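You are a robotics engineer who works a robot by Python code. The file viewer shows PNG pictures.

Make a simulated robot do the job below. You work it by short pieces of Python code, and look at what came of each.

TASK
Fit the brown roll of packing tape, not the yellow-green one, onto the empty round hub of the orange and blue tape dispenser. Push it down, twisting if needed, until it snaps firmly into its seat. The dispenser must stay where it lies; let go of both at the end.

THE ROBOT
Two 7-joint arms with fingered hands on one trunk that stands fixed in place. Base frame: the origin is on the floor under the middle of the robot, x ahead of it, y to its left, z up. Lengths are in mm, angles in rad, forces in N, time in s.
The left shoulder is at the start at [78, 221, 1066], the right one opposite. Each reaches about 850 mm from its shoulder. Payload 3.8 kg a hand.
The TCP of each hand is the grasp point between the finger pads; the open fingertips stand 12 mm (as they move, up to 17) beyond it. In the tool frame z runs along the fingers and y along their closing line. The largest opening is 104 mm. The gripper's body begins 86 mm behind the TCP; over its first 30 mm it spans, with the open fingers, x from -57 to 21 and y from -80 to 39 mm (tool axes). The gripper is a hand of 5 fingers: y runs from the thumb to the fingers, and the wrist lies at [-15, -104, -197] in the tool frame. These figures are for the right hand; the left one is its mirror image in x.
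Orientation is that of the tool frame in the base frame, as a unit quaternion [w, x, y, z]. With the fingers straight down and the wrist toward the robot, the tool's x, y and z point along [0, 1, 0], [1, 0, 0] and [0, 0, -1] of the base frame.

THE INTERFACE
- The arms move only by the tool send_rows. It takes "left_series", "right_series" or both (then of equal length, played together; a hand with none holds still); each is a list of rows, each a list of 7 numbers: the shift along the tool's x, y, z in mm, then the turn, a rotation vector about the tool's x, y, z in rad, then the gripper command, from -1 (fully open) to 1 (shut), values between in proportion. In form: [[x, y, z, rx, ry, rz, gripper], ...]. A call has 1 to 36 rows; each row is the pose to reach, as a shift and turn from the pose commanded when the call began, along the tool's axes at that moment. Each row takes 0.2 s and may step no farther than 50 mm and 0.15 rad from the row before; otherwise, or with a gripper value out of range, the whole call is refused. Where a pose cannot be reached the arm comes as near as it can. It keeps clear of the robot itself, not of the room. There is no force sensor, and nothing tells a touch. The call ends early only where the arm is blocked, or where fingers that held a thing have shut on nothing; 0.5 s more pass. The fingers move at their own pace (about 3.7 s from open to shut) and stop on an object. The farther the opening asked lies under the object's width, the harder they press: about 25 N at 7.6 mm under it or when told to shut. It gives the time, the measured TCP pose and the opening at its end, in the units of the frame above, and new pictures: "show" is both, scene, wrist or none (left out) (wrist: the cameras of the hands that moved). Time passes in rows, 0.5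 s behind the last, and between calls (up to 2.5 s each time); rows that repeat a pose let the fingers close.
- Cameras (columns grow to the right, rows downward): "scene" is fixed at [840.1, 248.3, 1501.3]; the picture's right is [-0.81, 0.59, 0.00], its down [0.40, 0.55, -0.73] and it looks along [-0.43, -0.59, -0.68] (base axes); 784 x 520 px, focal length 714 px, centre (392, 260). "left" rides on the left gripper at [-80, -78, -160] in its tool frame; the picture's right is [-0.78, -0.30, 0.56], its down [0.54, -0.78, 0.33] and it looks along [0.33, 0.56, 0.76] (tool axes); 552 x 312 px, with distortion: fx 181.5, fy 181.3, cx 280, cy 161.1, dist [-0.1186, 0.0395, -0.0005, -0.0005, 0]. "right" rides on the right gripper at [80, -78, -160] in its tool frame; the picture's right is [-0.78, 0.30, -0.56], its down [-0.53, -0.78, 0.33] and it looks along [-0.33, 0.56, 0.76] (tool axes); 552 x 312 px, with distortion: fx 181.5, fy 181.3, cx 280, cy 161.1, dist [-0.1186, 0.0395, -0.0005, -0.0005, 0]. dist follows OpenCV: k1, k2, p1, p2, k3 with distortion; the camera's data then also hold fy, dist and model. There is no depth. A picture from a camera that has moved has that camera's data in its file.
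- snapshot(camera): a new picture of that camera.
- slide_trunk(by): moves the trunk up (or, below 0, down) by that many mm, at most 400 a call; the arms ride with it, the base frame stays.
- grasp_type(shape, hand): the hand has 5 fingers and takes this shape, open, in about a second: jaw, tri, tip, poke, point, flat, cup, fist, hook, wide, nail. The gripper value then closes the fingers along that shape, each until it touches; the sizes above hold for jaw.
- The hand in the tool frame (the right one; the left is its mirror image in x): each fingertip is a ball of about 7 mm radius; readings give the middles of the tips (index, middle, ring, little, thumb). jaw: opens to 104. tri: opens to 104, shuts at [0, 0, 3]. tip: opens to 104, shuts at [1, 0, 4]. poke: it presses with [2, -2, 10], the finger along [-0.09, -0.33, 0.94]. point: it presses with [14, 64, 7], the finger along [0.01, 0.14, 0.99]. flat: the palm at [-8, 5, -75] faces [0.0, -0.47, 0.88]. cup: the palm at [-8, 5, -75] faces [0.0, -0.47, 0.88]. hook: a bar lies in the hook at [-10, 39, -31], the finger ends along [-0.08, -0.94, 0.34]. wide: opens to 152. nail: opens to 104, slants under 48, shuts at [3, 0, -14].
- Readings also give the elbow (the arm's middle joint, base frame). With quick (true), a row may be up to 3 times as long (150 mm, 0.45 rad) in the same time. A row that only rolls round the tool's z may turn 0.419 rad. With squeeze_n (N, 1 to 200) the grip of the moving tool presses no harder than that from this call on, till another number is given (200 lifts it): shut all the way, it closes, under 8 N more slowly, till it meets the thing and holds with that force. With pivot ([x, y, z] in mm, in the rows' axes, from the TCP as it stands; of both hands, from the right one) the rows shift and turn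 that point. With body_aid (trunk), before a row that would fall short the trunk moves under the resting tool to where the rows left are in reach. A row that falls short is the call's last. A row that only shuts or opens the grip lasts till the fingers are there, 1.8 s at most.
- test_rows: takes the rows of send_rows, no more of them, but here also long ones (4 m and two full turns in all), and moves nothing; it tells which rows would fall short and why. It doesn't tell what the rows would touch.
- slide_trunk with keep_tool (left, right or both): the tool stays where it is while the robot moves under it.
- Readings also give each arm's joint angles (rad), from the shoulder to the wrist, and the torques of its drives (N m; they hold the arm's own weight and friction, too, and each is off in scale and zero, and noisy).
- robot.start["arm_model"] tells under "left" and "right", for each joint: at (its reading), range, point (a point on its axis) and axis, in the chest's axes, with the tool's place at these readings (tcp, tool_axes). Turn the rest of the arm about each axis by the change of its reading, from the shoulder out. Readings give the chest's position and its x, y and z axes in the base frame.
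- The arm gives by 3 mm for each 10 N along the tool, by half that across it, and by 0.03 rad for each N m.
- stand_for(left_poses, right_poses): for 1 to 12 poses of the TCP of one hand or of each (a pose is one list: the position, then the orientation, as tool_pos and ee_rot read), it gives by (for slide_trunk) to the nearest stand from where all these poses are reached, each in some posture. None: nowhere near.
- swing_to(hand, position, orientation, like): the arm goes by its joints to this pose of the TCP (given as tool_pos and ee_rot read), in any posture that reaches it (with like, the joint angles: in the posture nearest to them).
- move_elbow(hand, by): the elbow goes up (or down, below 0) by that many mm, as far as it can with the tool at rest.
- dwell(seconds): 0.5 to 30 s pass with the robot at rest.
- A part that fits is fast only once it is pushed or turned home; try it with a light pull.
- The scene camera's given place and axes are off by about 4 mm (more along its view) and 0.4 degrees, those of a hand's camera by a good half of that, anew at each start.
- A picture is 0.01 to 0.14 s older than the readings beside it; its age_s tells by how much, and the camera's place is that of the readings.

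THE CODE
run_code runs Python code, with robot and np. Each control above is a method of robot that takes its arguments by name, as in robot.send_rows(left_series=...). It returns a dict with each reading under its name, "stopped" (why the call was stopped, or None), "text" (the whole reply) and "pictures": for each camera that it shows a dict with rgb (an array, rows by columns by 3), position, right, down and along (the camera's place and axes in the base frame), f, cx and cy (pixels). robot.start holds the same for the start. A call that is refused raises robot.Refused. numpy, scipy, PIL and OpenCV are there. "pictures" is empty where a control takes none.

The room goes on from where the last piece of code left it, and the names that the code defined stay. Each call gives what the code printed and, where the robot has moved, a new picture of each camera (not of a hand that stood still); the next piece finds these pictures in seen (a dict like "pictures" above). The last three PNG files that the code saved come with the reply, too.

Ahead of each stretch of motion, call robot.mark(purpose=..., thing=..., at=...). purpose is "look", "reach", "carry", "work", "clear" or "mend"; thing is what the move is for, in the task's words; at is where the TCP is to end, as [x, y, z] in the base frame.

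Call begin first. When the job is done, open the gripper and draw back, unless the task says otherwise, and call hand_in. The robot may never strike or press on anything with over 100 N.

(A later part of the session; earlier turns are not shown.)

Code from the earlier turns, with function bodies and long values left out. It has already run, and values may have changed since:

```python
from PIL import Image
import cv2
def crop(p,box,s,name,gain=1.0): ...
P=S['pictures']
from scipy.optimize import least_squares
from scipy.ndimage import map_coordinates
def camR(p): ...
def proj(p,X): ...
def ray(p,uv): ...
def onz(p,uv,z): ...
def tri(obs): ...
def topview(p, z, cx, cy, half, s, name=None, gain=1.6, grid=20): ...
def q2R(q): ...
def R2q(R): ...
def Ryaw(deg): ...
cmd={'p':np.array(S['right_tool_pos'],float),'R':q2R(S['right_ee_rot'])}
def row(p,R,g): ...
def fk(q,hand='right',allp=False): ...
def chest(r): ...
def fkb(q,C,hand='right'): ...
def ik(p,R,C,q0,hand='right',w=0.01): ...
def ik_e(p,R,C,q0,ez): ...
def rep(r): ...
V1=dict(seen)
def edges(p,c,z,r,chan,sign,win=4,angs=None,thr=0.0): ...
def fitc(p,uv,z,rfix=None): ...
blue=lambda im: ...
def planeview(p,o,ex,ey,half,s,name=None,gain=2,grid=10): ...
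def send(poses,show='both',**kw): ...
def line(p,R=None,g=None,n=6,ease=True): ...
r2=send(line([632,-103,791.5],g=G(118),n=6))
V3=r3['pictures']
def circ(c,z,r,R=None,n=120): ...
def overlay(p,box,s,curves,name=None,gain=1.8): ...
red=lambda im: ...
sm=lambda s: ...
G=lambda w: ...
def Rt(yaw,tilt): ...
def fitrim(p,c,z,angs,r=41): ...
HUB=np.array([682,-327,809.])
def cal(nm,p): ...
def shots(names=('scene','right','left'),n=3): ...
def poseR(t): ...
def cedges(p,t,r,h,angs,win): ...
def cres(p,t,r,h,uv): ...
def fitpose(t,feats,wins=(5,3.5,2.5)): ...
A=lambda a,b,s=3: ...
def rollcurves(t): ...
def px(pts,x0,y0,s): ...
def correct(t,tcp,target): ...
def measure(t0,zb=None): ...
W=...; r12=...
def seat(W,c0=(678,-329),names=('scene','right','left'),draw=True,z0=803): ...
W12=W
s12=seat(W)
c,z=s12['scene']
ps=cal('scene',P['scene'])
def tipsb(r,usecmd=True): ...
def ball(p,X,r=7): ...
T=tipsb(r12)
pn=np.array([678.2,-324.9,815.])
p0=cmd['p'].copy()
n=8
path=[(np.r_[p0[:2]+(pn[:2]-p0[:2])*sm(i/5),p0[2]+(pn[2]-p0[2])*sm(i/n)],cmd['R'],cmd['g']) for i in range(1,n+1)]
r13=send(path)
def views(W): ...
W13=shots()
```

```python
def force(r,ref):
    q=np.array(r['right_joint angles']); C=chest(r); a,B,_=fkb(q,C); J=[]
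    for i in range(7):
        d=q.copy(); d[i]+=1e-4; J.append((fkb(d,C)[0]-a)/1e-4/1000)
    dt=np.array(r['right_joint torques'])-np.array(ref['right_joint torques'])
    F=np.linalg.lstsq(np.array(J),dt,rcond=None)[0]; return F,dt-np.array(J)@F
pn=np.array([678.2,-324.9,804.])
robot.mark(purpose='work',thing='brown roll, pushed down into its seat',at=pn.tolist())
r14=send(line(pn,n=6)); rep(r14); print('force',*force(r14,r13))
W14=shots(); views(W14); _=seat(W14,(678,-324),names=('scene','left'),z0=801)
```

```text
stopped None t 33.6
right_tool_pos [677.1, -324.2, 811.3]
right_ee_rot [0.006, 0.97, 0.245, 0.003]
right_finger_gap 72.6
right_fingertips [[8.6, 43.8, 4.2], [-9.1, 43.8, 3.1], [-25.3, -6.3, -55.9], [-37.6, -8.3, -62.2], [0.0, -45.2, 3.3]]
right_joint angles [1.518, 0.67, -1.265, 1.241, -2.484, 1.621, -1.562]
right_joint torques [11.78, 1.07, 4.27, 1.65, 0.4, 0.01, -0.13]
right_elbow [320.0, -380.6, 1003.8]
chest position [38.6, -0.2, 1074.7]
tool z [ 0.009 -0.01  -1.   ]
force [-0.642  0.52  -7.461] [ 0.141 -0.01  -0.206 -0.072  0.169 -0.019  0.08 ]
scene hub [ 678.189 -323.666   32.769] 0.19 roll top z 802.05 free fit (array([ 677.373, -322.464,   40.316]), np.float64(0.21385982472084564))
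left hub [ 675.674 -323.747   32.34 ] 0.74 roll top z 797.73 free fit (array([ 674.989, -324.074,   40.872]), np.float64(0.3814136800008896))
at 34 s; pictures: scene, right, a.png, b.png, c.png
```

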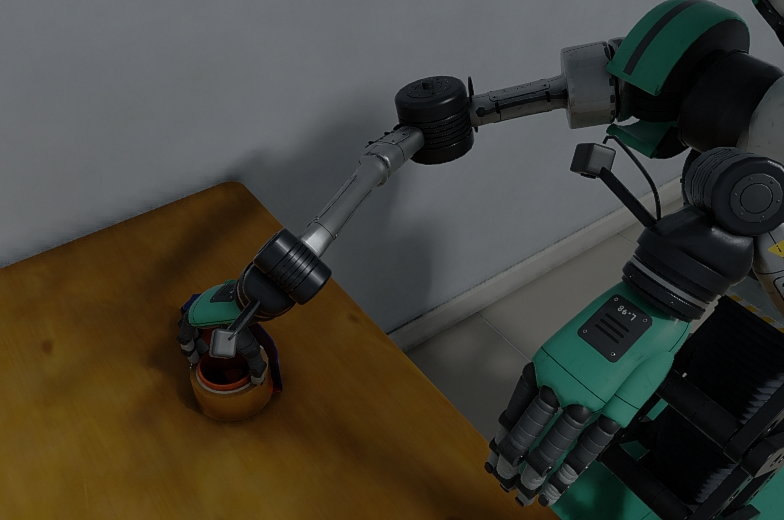

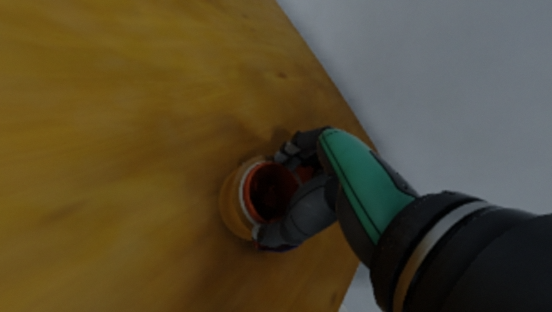

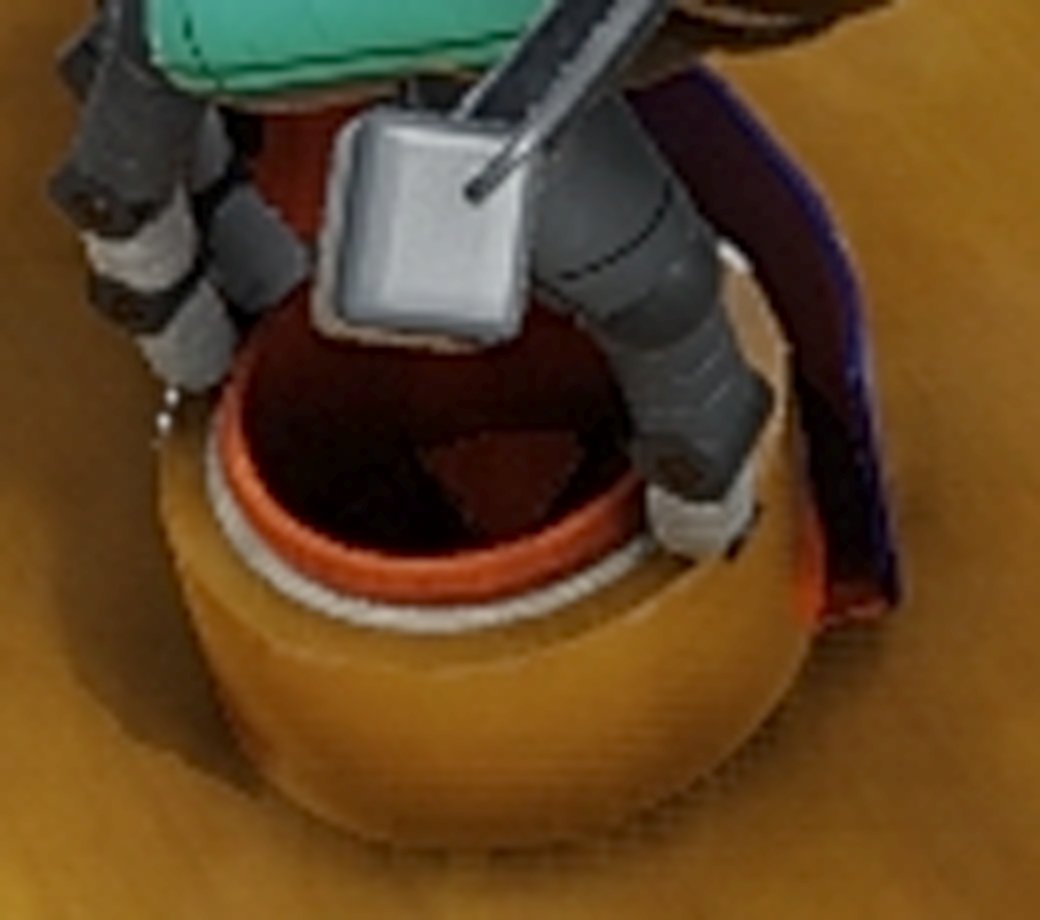

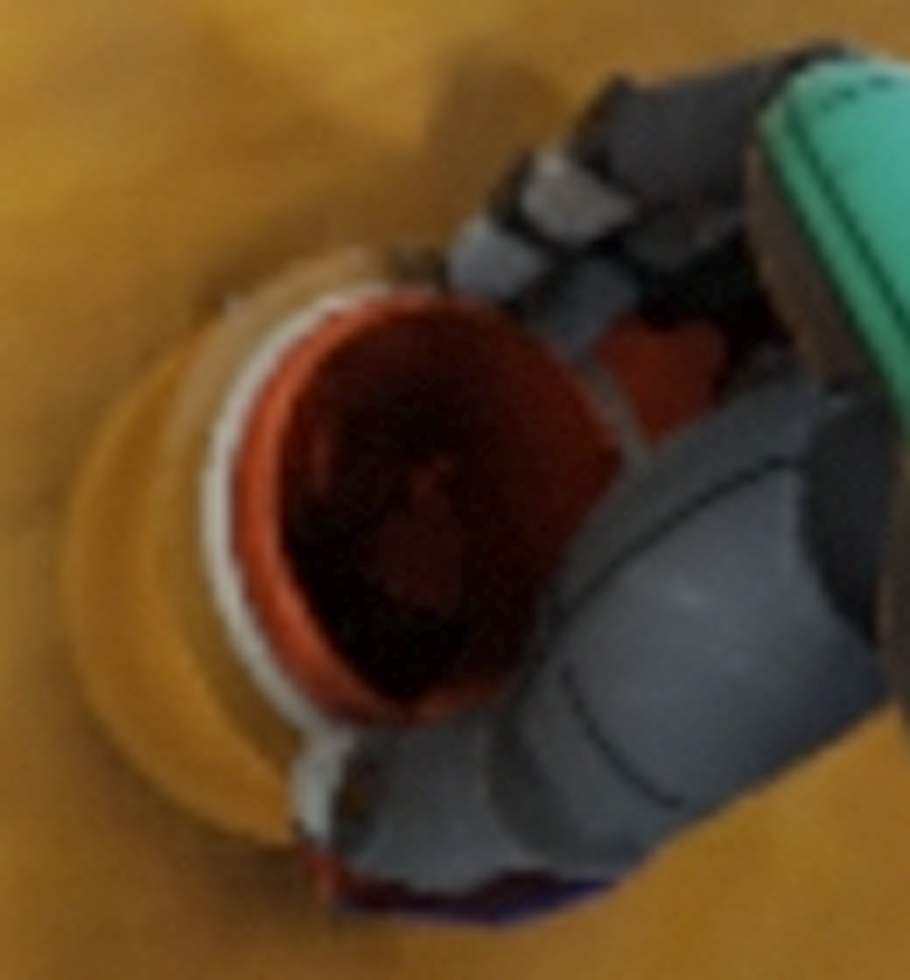

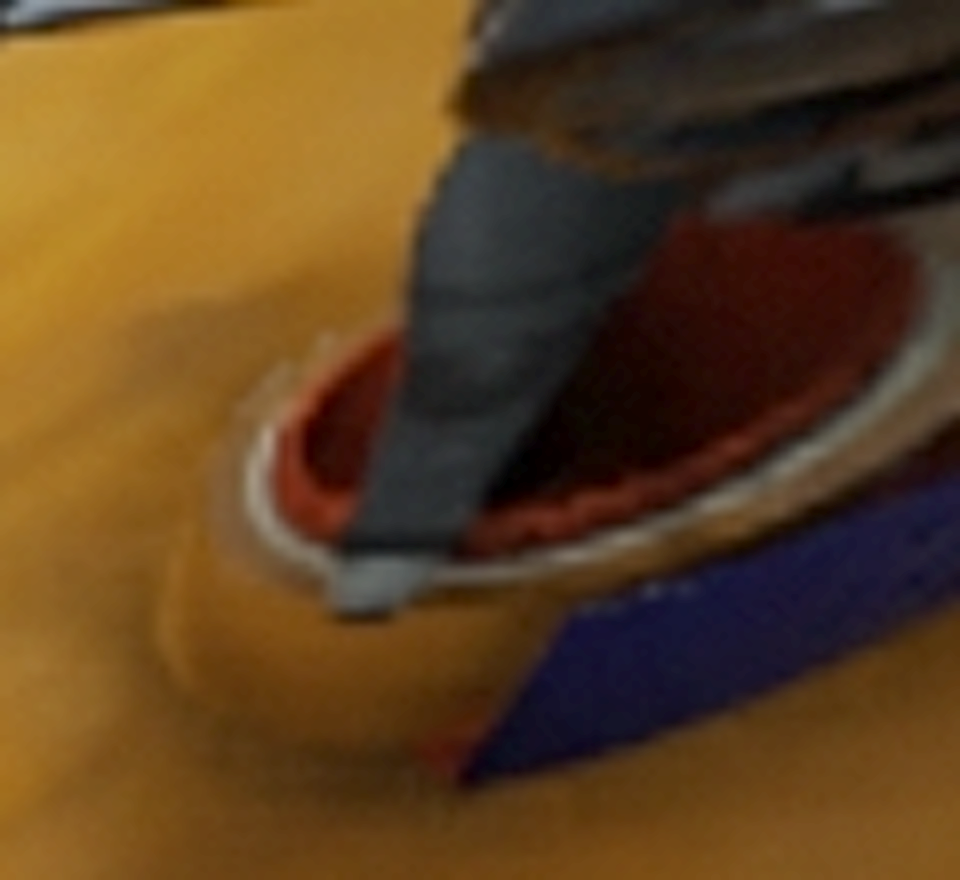

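```python
pn=np.array([678.2,-324.9,792.])
robot.mark(purpose='work',thing='brown roll, pushed down into its seat',at=pn.tolist())
r15=send(line(pn,Rt(-62,-2.0),n=6)); rep(r15); print('force',*force(r15,r13))
W15=shots(); views(W15); _=seat(W15,(678,-324),names=('scene','left'),z0=801)
```

```text
stopped None t 35.3
right_tool_pos [677.6, -326.0, 813.1]
right_ee_rot [0.003, 0.97, 0.241, 0.003]
right_finger_gap 73.0
right_fingertips [[8.6, 43.8, 4.2], [-9.9, 43.1, 2.9], [-25.3, -6.3, -55.9], [-37.6, -8.3, -62.2], [-0.4, -46.2, 3.7]]
right_joint angles [1.518, 0.66, -1.265, 1.216, -2.482, 1.614, -1.566]
right_joint torques [0.77, 0.03, -0.6, 0.27, 3.36, -0.26, -0.14]
right_elbow [321.1, -379.2, 1003.5]
chest position [35.8, 3.3, 1074.0]
tool z [ 0.007 -0.004 -1.   ]
force [ -0.332   1.558 -25.811] [ 0.139  0.244  0.094 -0.171  1.026 -0.339  0.222]
scene hub [ 678.044 -323.698   32.869] 0.19 roll top z 801.91 free fit (array([ 677.392, -322.744,   40.435]), np.float64(0.19963592522121587))
left hub [ 676.218 -320.292   33.024] 0.55 roll top z 797.61 free fit (array([ 675.151, -321.521,   41.022]), np.float64(0.3600952097927177))
at 35 s; pictures: scene, a.png, b.png, c.png
```

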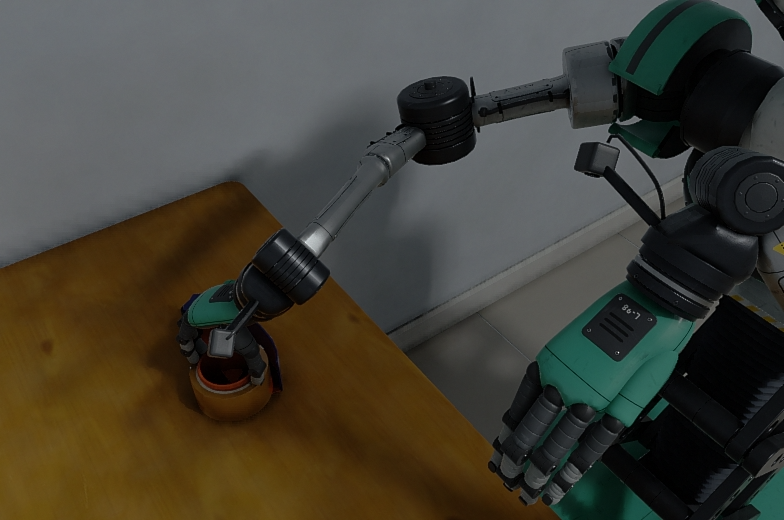

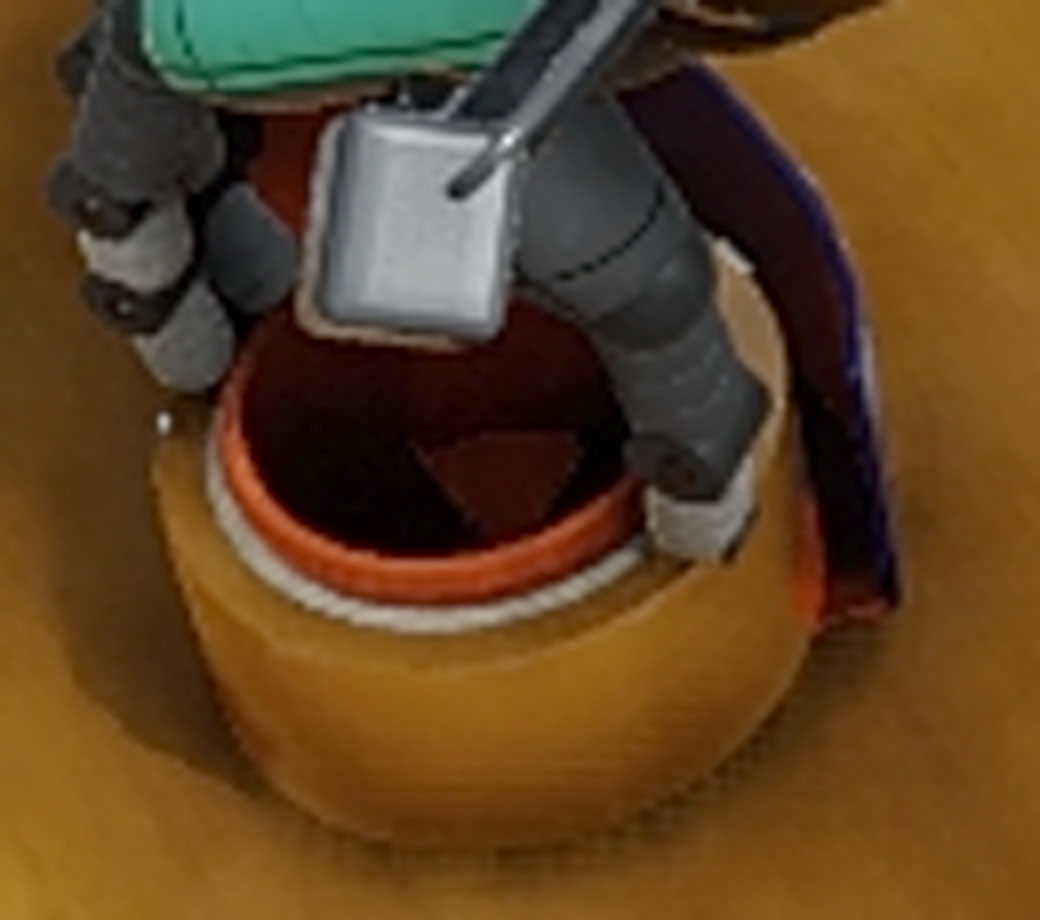

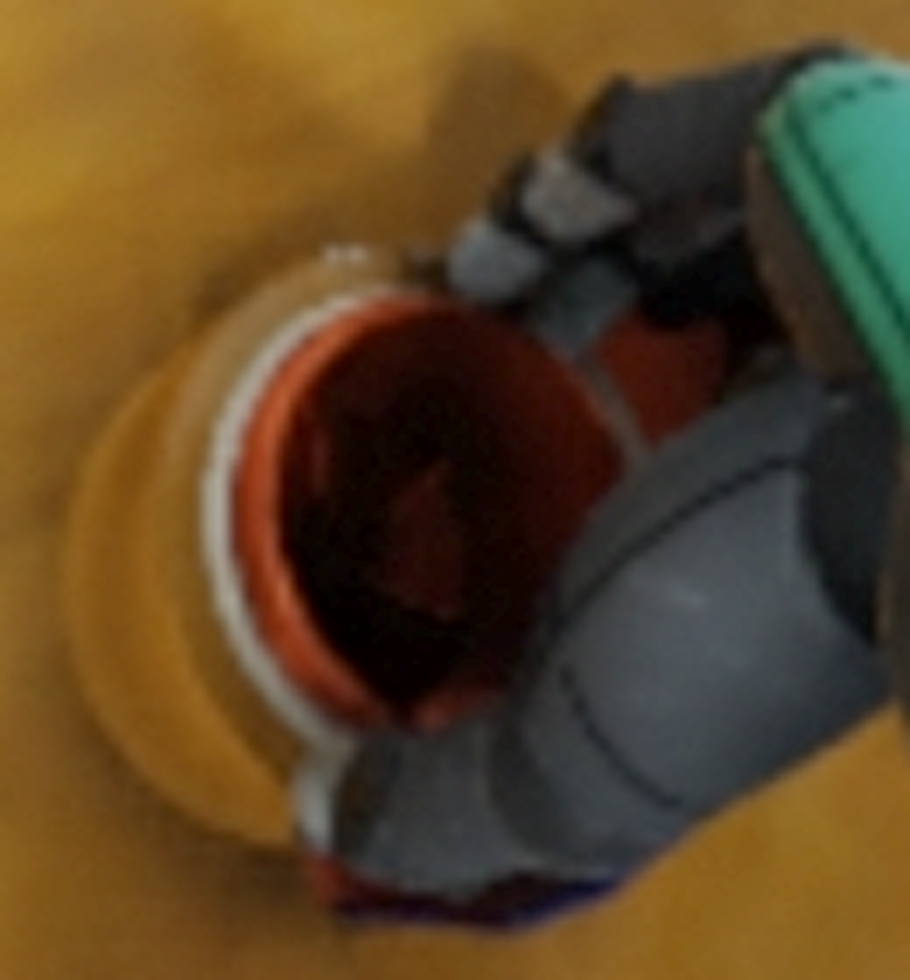

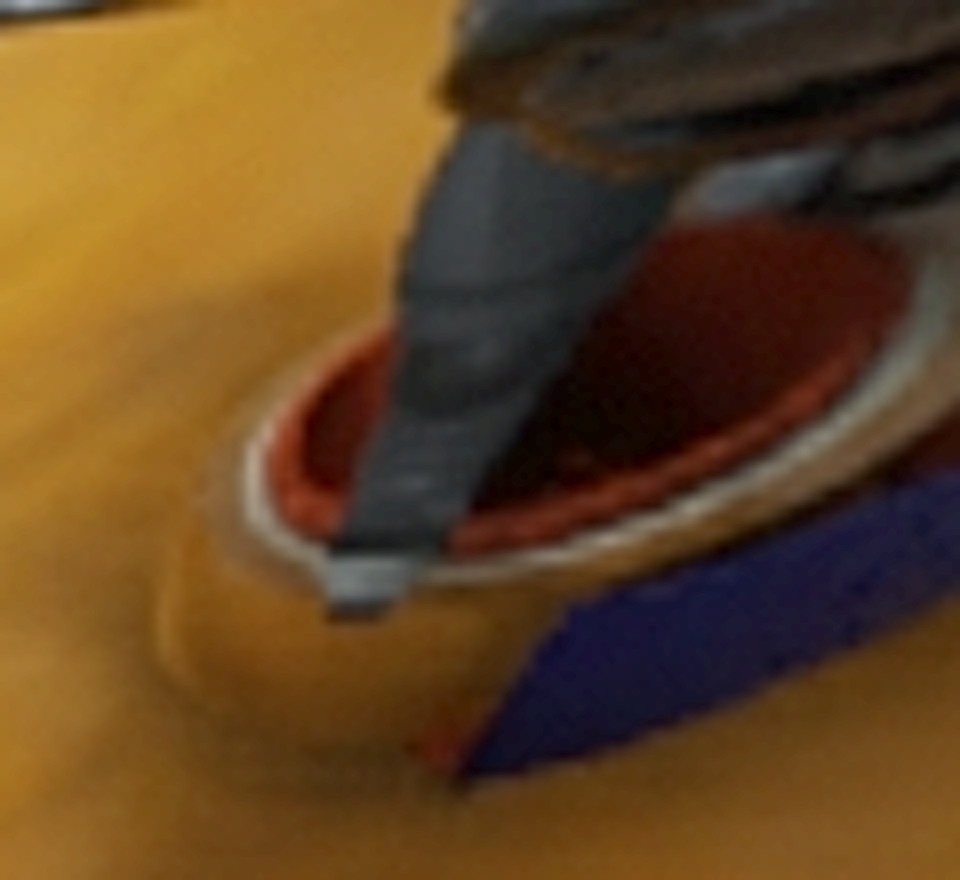

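```python
def vprof(p,c,r,zs,angs):
    im=p['rgb'].astype(float); out=[]
    for z in zs:
        a=np.radians(angs); uv=proj(p,np.c_[c[0]+r*np.cos(a),c[1]+r*np.sin(a),np.full(len(a),z)])
        out.append([map_coordinates(im[...,k],[uv[:,1],uv[:,0]],order=1).mean() for k in range(3)])
    return np.array(out)
for nm,Wx in (('before',W12),('hover',W13),('8N',W14),('26N',W15)):
    p=Wx['scene']; c=(677,-323.5)
    uv=edges(p,c,801,41,blue,-1,win=3,angs=A(20,90,1)); a=np.mean(np.linalg.norm(onz(p,uv,801)[:,:2]-c,axis=1))
    uv=edges(p,c,809,33,red,1,win=3,angs=A(20,90,1)); b=np.mean(np.linalg.norm(onz(p,uv,809)[:,:2]-c,axis=1))
    print(nm,round(a,2),round(b,2))
ps=cal('scene',P['scene']); ps['rgb']=np.mean([P['scene']['rgb'],V1['scene']['rgb'],V3['scene']['rgb'],r2['pictures']['scene']['rgb']],0).round().astype(np.uint8)
# unrolled view of the hub's front, at r=36.3
def unroll(p,c,r,z0,z1,a0=-10,a1=160,s=9):
    Z,Aa=np.meshgrid(np.arange(z1,z0,-1/s),np.radians(np.linspace(a0,a1,600)),indexing='ij')
    uv=proj(p,np.c_[c[0]+r*np.cos(Aa.ravel()),c[1]+r*np.sin(Aa.ravel()),Z.ravel()]).astype(np.float32)
    im=cv2.remap(p['rgb'],uv[:,0].reshape(Z.shape),uv[:,1].reshape(Z.shape),cv2.INTER_CUBIC)
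    im=np.clip(255*(im/255.0*2.2)**0.8,0,255).astype(np.uint8).copy()
    for z in range(z0+5,z1,5):
        k=int((z1-z)*s); cv2.line(im,(290,k),(310,k),(255,255,255),1); cv2.putText(im,str(z),(312,k+4),0,0.4,(255,255,255),1)
    return im
Image.fromarray(np.hstack([unroll(ps,HUB,36.3,735,820),unroll(ps,HUB,41.3,735,820),unroll(W12['scene'],(676.5,-324.5),48.2,735,820)])).save('a.png')
_=topview(ps,752,682,-327,60,8,'b.png',gain=2.4,grid=10)
```

```text
before 40.52 33.25
hover 40.55 33.25
8N 40.55 33.26
26N 40.57 33.33
at 35 s; pictures: a.png, b.png
```

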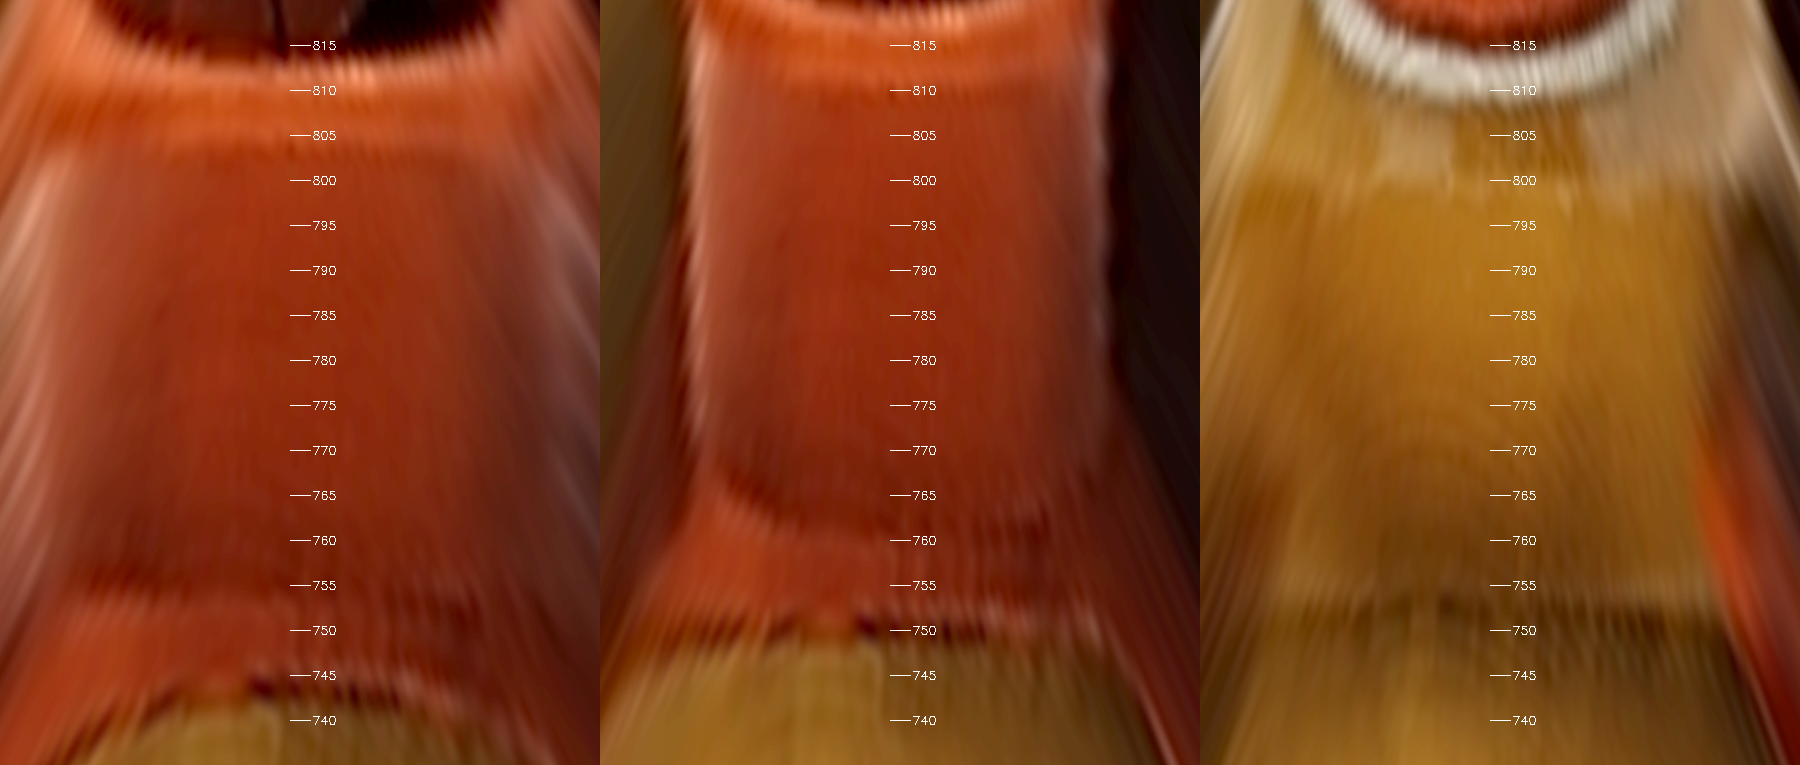

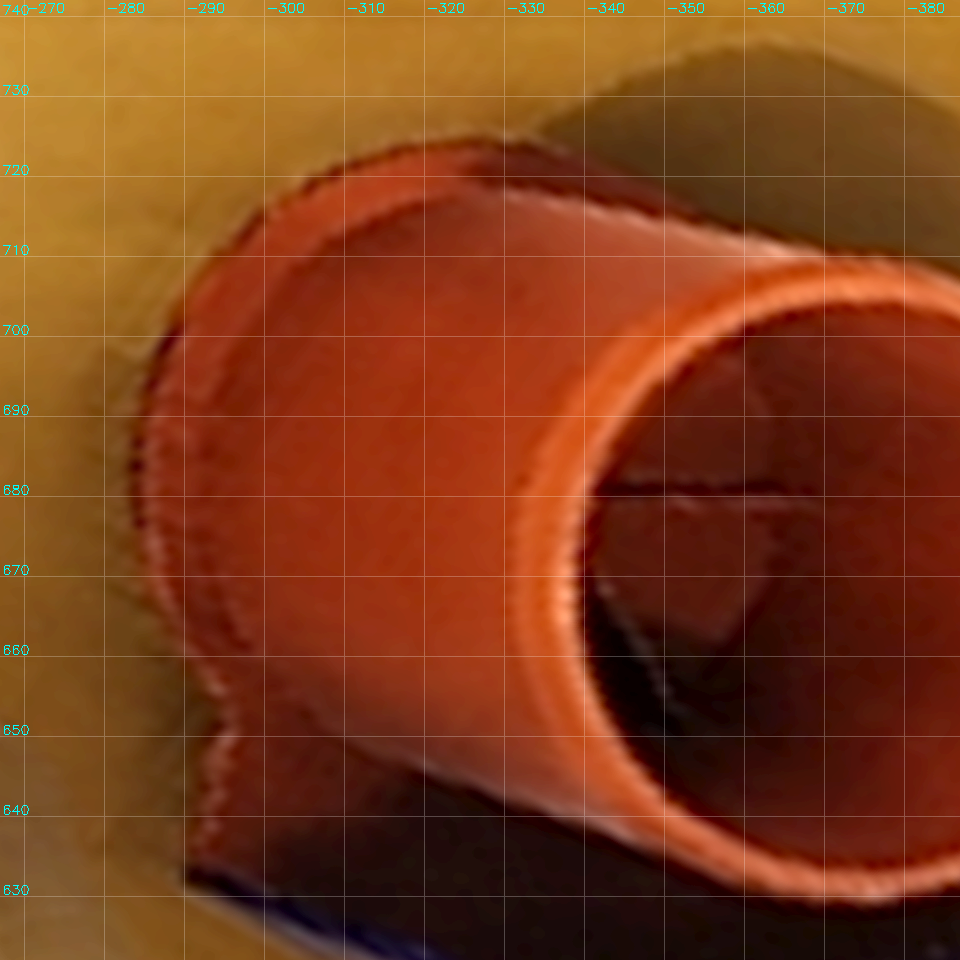

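```python
def edgechk(Wx):
    p=Wx['scene']; c=(677,-323.5)
    uv=edges(p,c,801,41,blue,-1,win=6,angs=A(20,90,1)); a=np.median(np.linalg.norm(onz(p,uv,801)[:,:2]-c,axis=1))
    uv=edges(p,c,809,33,red,1,win=6,angs=A(20,90,1)); b=np.median(np.linalg.norm(onz(p,uv,809)[:,:2]-c,axis=1))
    return round(a,2),round(b,2)
Re=Ryaw(-62); pg=np.array([676.8,-324.3,796.])
robot.mark(purpose='work',thing='brown roll, light pull to check the fit',at=pg.tolist())
path=line([677.5,-324.6,818],Re,n=5)
path+=[(np.array([677.5,-324.6,818]),Re,-1.0)]
path+=[(np.r_[pg[:2],818+(pg[2]-818)*sm(i/5)],Re,-1.0) for i in range(1,6)]
r16=send(path); rep(r16); print('force',*force(r16,r13))
r17=send([(pg,Re,G(86))]); rep(r17); print('force',*force(r17,r13))
W17=shots(); views(W17); print(edgechk(W17))
```

```text
stopped None t 39.3
right_tool_pos [675.7, -323.6, 797.9]
right_ee_rot [-0.001, 0.97, 0.241, 0.0]
right_finger_gap 99.0
right_fingertips [[8.4, 58.4, 3.4], [-8.7, 59.2, 4.1], [-25.3, -6.3, -55.9], [-37.6, -8.3, -62.2], [-0.1, -58.7, 2.0]]
right_joint angles [1.504, 0.668, -1.276, 1.236, -2.475, 1.606, -1.546]
right_joint torques [15.65, 1.47, 6.78, 2.15, -0.72, -0.12, -0.18]
right_elbow [316.7, -381.4, 999.4]
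chest position [39.0, -0.7, 1074.8]
tool z [-0.     0.002 -1.   ]
force [ 0.178  0.089 -0.882] [-0.15  -0.008  0.279 -0.003 -0.09   0.035 -0.059]
stopped None t 40.6
right_tool_pos [675.6, -323.3, 798.3]
right_ee_rot [-0.001, 0.971, 0.241, 0.0]
right_finger_gap 94.4
right_fingertips [[8.2, 54.5, 4.4], [-8.4, 54.2, 3.8], [-25.3, -7.0, -61.5], [-36.5, -7.0, -67.2], [-0.7, -53.9, 2.7]]
right_joint angles [1.504, 0.668, -1.274, 1.234, -2.475, 1.607, -1.546]
right_joint torques [15.29, 2.47, 6.21, 2.24, -0.82, 0.0, -0.12]
right_elbow [316.7, -381.4, 999.4]
chest position [38.9, -0.6, 1074.8]
tool z [-0.     0.002 -1.   ]
force [-1.153 -0.869 -0.974] [-0.1    0.242 -0.023  0.44  -0.166 -0.206  0.056]
(np.float64(41.38), np.float64(34.6))
at 41 s; pictures: scene, right, left, a.png, b.png, c.png
```

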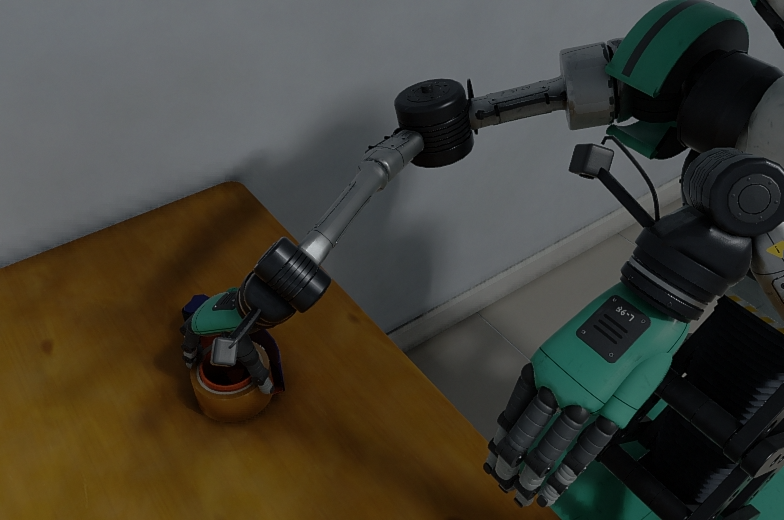

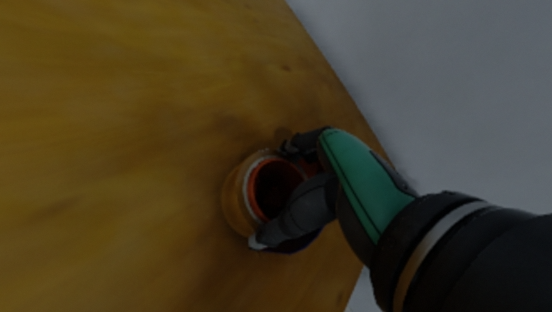

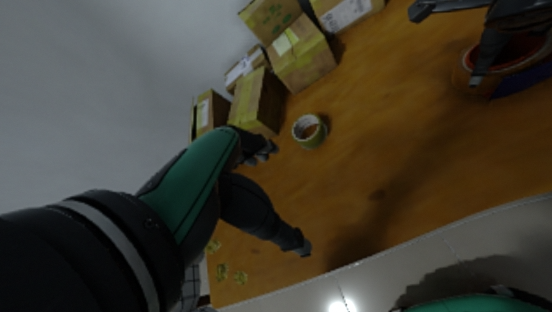

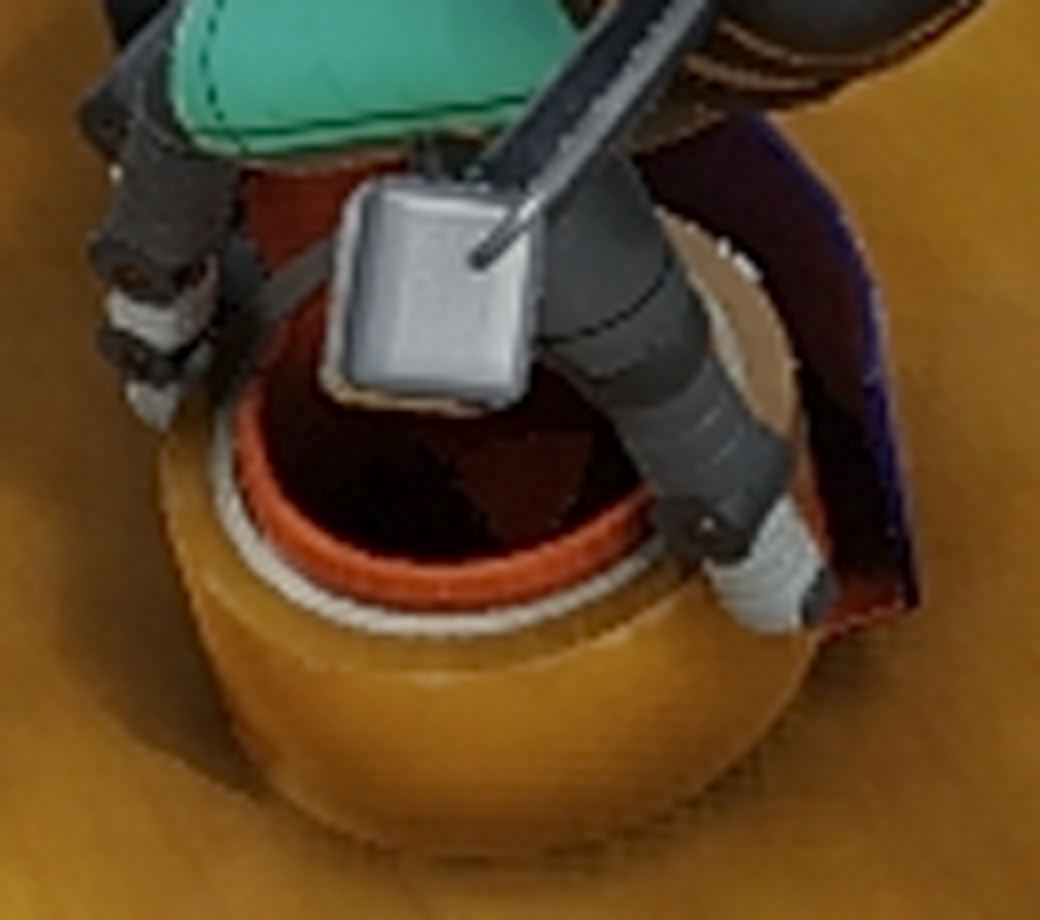

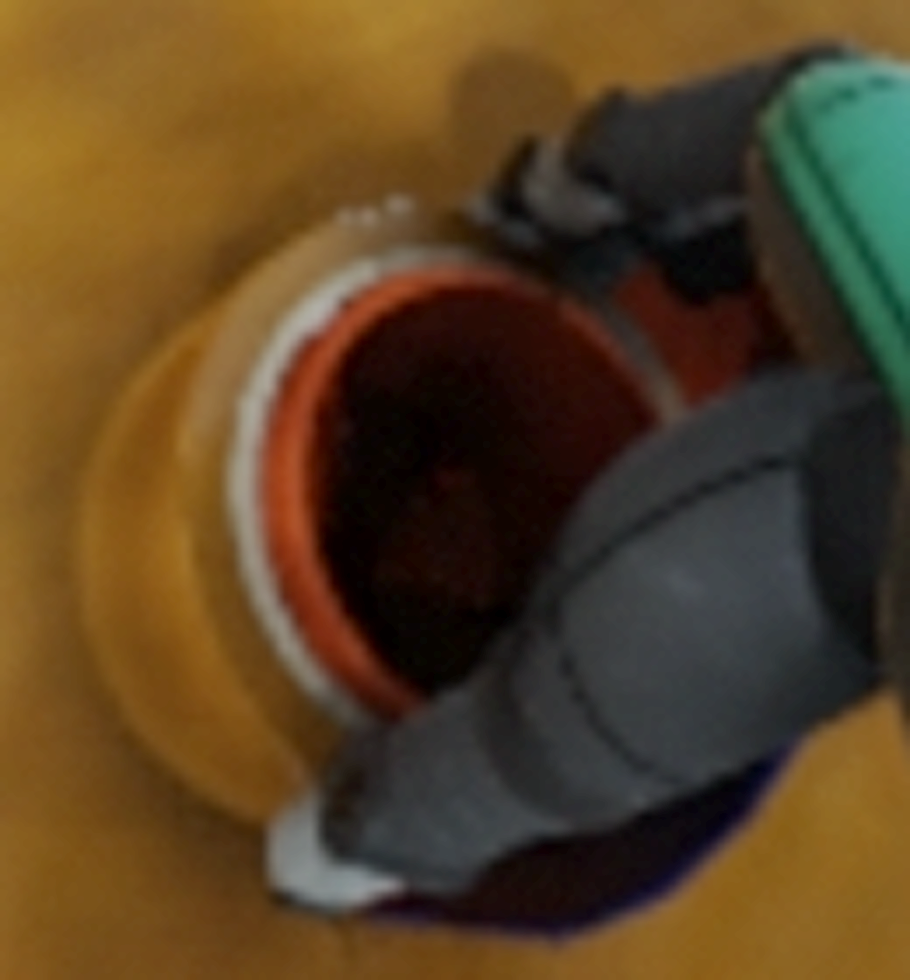

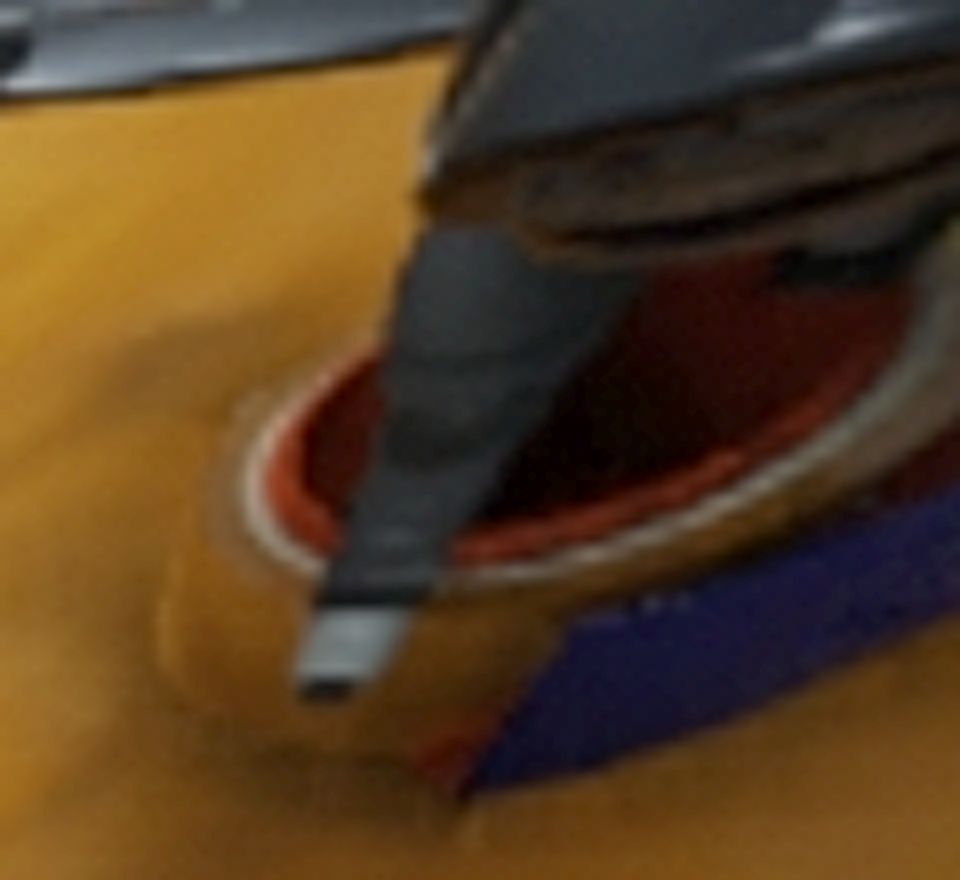

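```python
robot.mark(purpose='work',thing='brown roll, light pull to check the fit',at=(pg+[0,0,5.5]).tolist())
r18=send(line(pg+[0,0,5.5],n=3)); rep(r18); print('force',*force(r18,r13))
W18=shots(); print(edgechk({'scene':cal('scene',r16['pictures']['scene'])}),edgechk(W17),edgechk({'scene':cal('scene',r18['pictures']['scene'])}),edgechk(W18))
Image.fromarray(np.hstack([overlay(x,(170,285,300,430),5,[]) for x in (r16['pictures']['scene'],W17['scene'],W18['scene'])])).save('a.png')
Image.fromarray(np.hstack([overlay(x,(210,120,340,260),5,[]) for x in (r16['pictures']['right'],W17['right'],W18['right'])])).save('b.png')
```

```text
stopped None t 41.6
right_tool_pos [676.4, -326.0, 803.2]
right_ee_rot [-0.001, 0.971, 0.241, 0.0]
right_finger_gap 95.0
right_fingertips [[9.6, 53.7, 3.9], [-7.5, 54.1, 3.7], [-24.7, -4.6, -64.4], [-37.6, -6.3, -70.4], [-1.0, -54.0, 3.0]]
right_joint angles [1.511, 0.672, -1.272, 1.236, -2.471, 1.611, -1.553]
right_joint torques [16.99, 1.43, 7.15, 2.21, -0.86, -0.01, -0.15]
right_elbow [315.0, -381.6, 1001.7]
chest position [39.1, -0.7, 1074.8]
tool z [-0.     0.002 -1.   ]
force [-0.112  0.134  1.248] [-0.007 -0.113  0.061 -0.151 -0.044  0.117 -0.038]
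(np.float64(41.69), np.float64(34.89)) (np.float64(41.38), np.float64(34.6)) (np.float64(37.28), np.float64(33.01)) (np.float64(37.21), np.float64(33.01))
at 42 s; pictures: scene, right, a.png, b.png
```

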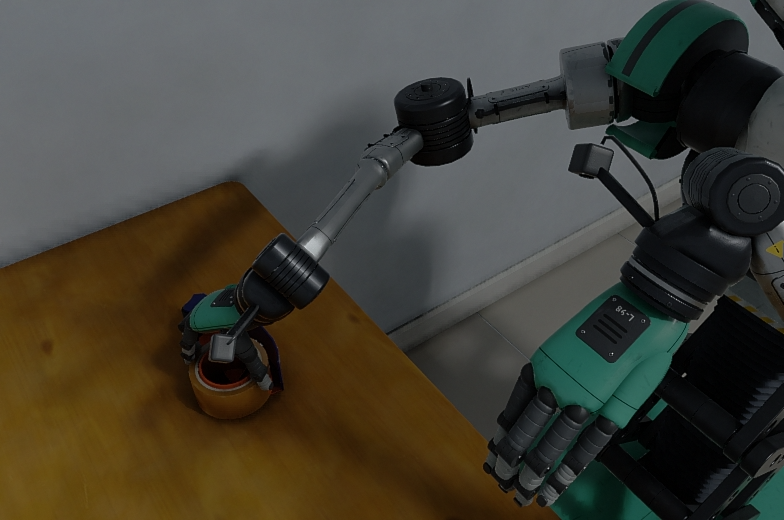

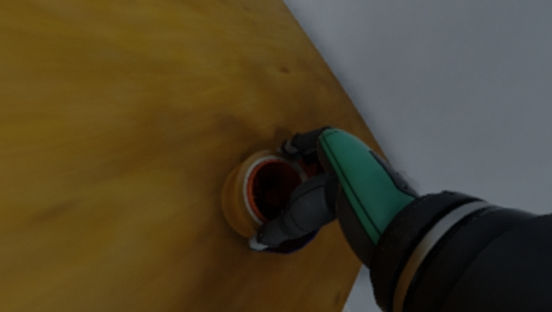

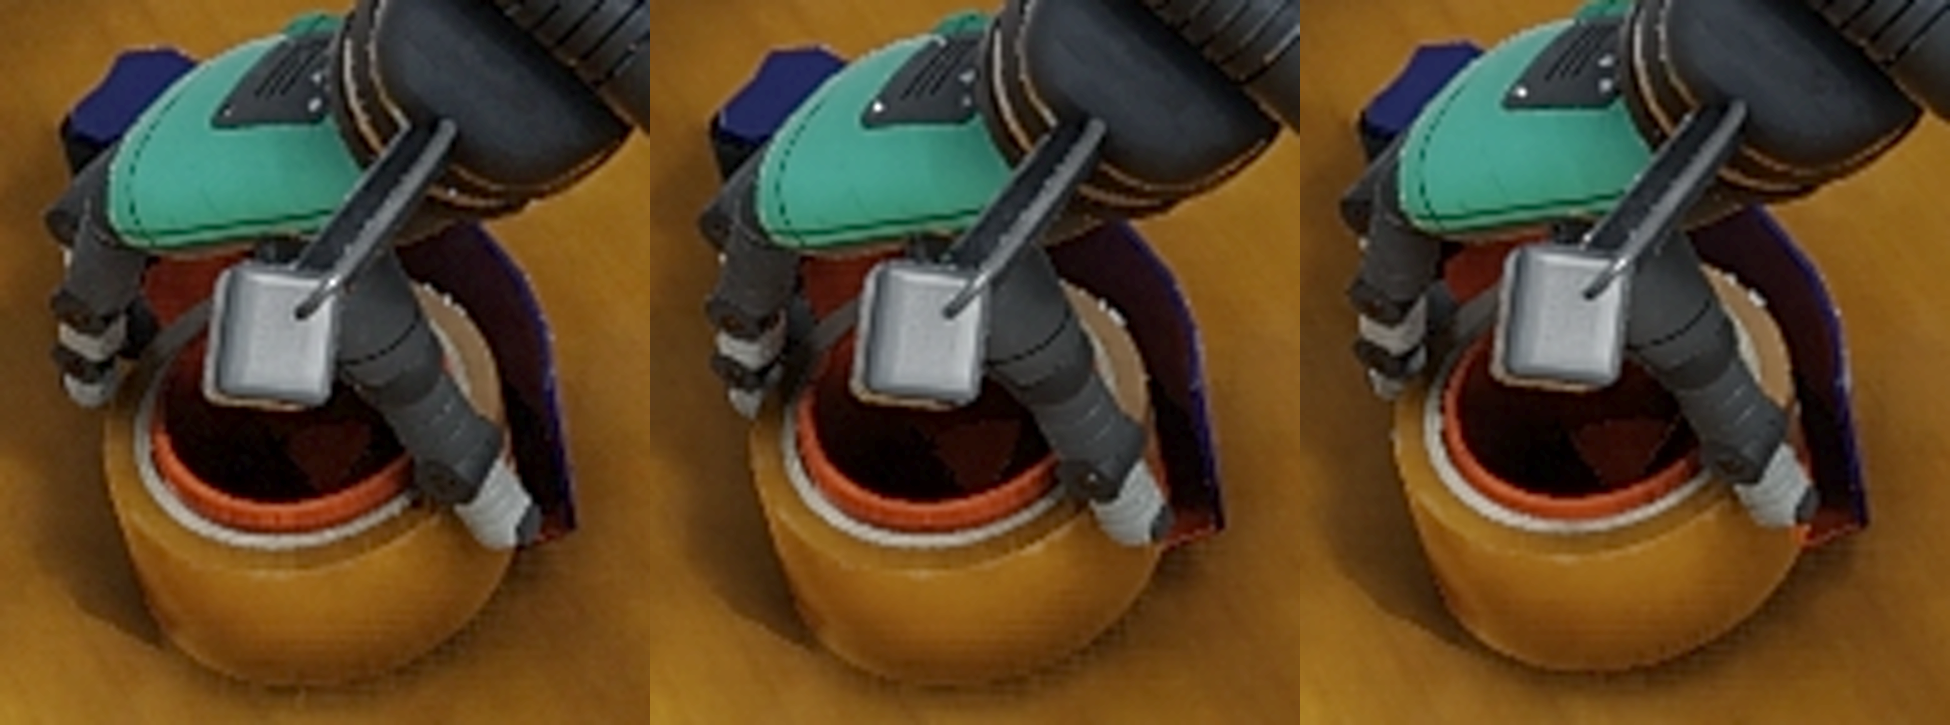

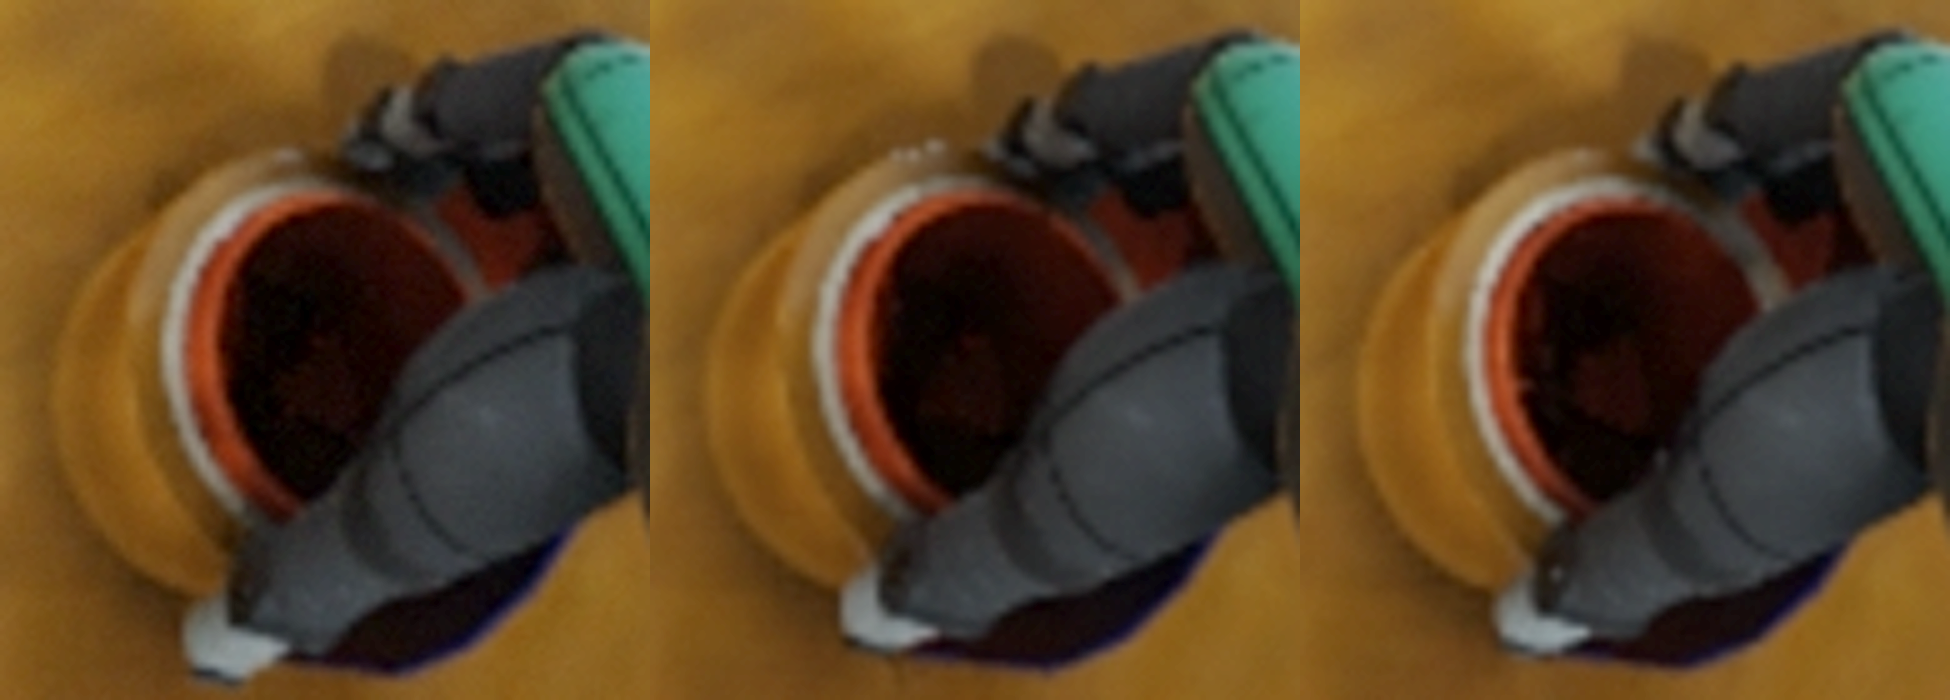

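```python
robot.mark(purpose='work',thing='brown roll, light pull to check the fit',at=(pg+[0,0,10.5]).tolist())
r19=send(line(pg+[0,0,10.5],n=3)); rep(r19); print('force',*force(r19,r13))
W19=shots()
Image.fromarray(np.hstack([overlay(x,(170,285,300,430),5,[]) for x in (W17['scene'],W18['scene'],W19['scene'])])).save('a.png')
Image.fromarray(np.hstack([overlay(x,(210,120,340,260),5,[]) for x in (W17['right'],W18['right'],W19['right'])])).save('b.png')
print(edgechk(W19))
```

```text
stopped None t 42.3
right_tool_pos [677.1, -324.7, 807.9]
right_ee_rot [-0.001, 0.97, 0.242, -0.001]
right_finger_gap 94.0
right_fingertips [[9.6, 53.7, 3.9], [-9.1, 52.6, 3.9], [-24.7, -4.6, -64.4], [-37.6, -6.3, -70.4], [0.4, -54.2, 3.3]]
right_joint angles [1.518, 0.668, -1.272, 1.236, -2.47, 1.62, -1.557]
right_joint torques [17.2, 2.19, 7.24, 2.4, -0.77, -0.02, -0.18]
right_elbow [320.3, -378.9, 1002.1]
chest position [39.2, -0.8, 1074.8]
tool z [-0.002  0.001 -1.   ]
force [-1.276 -0.413  2.166] [-0.046  0.153  0.073  0.148  0.124 -0.166 -0.03 ]
(np.float64(35.78), np.float64(37.49))
at 42 s; pictures: scene, right, a.png, b.png
```

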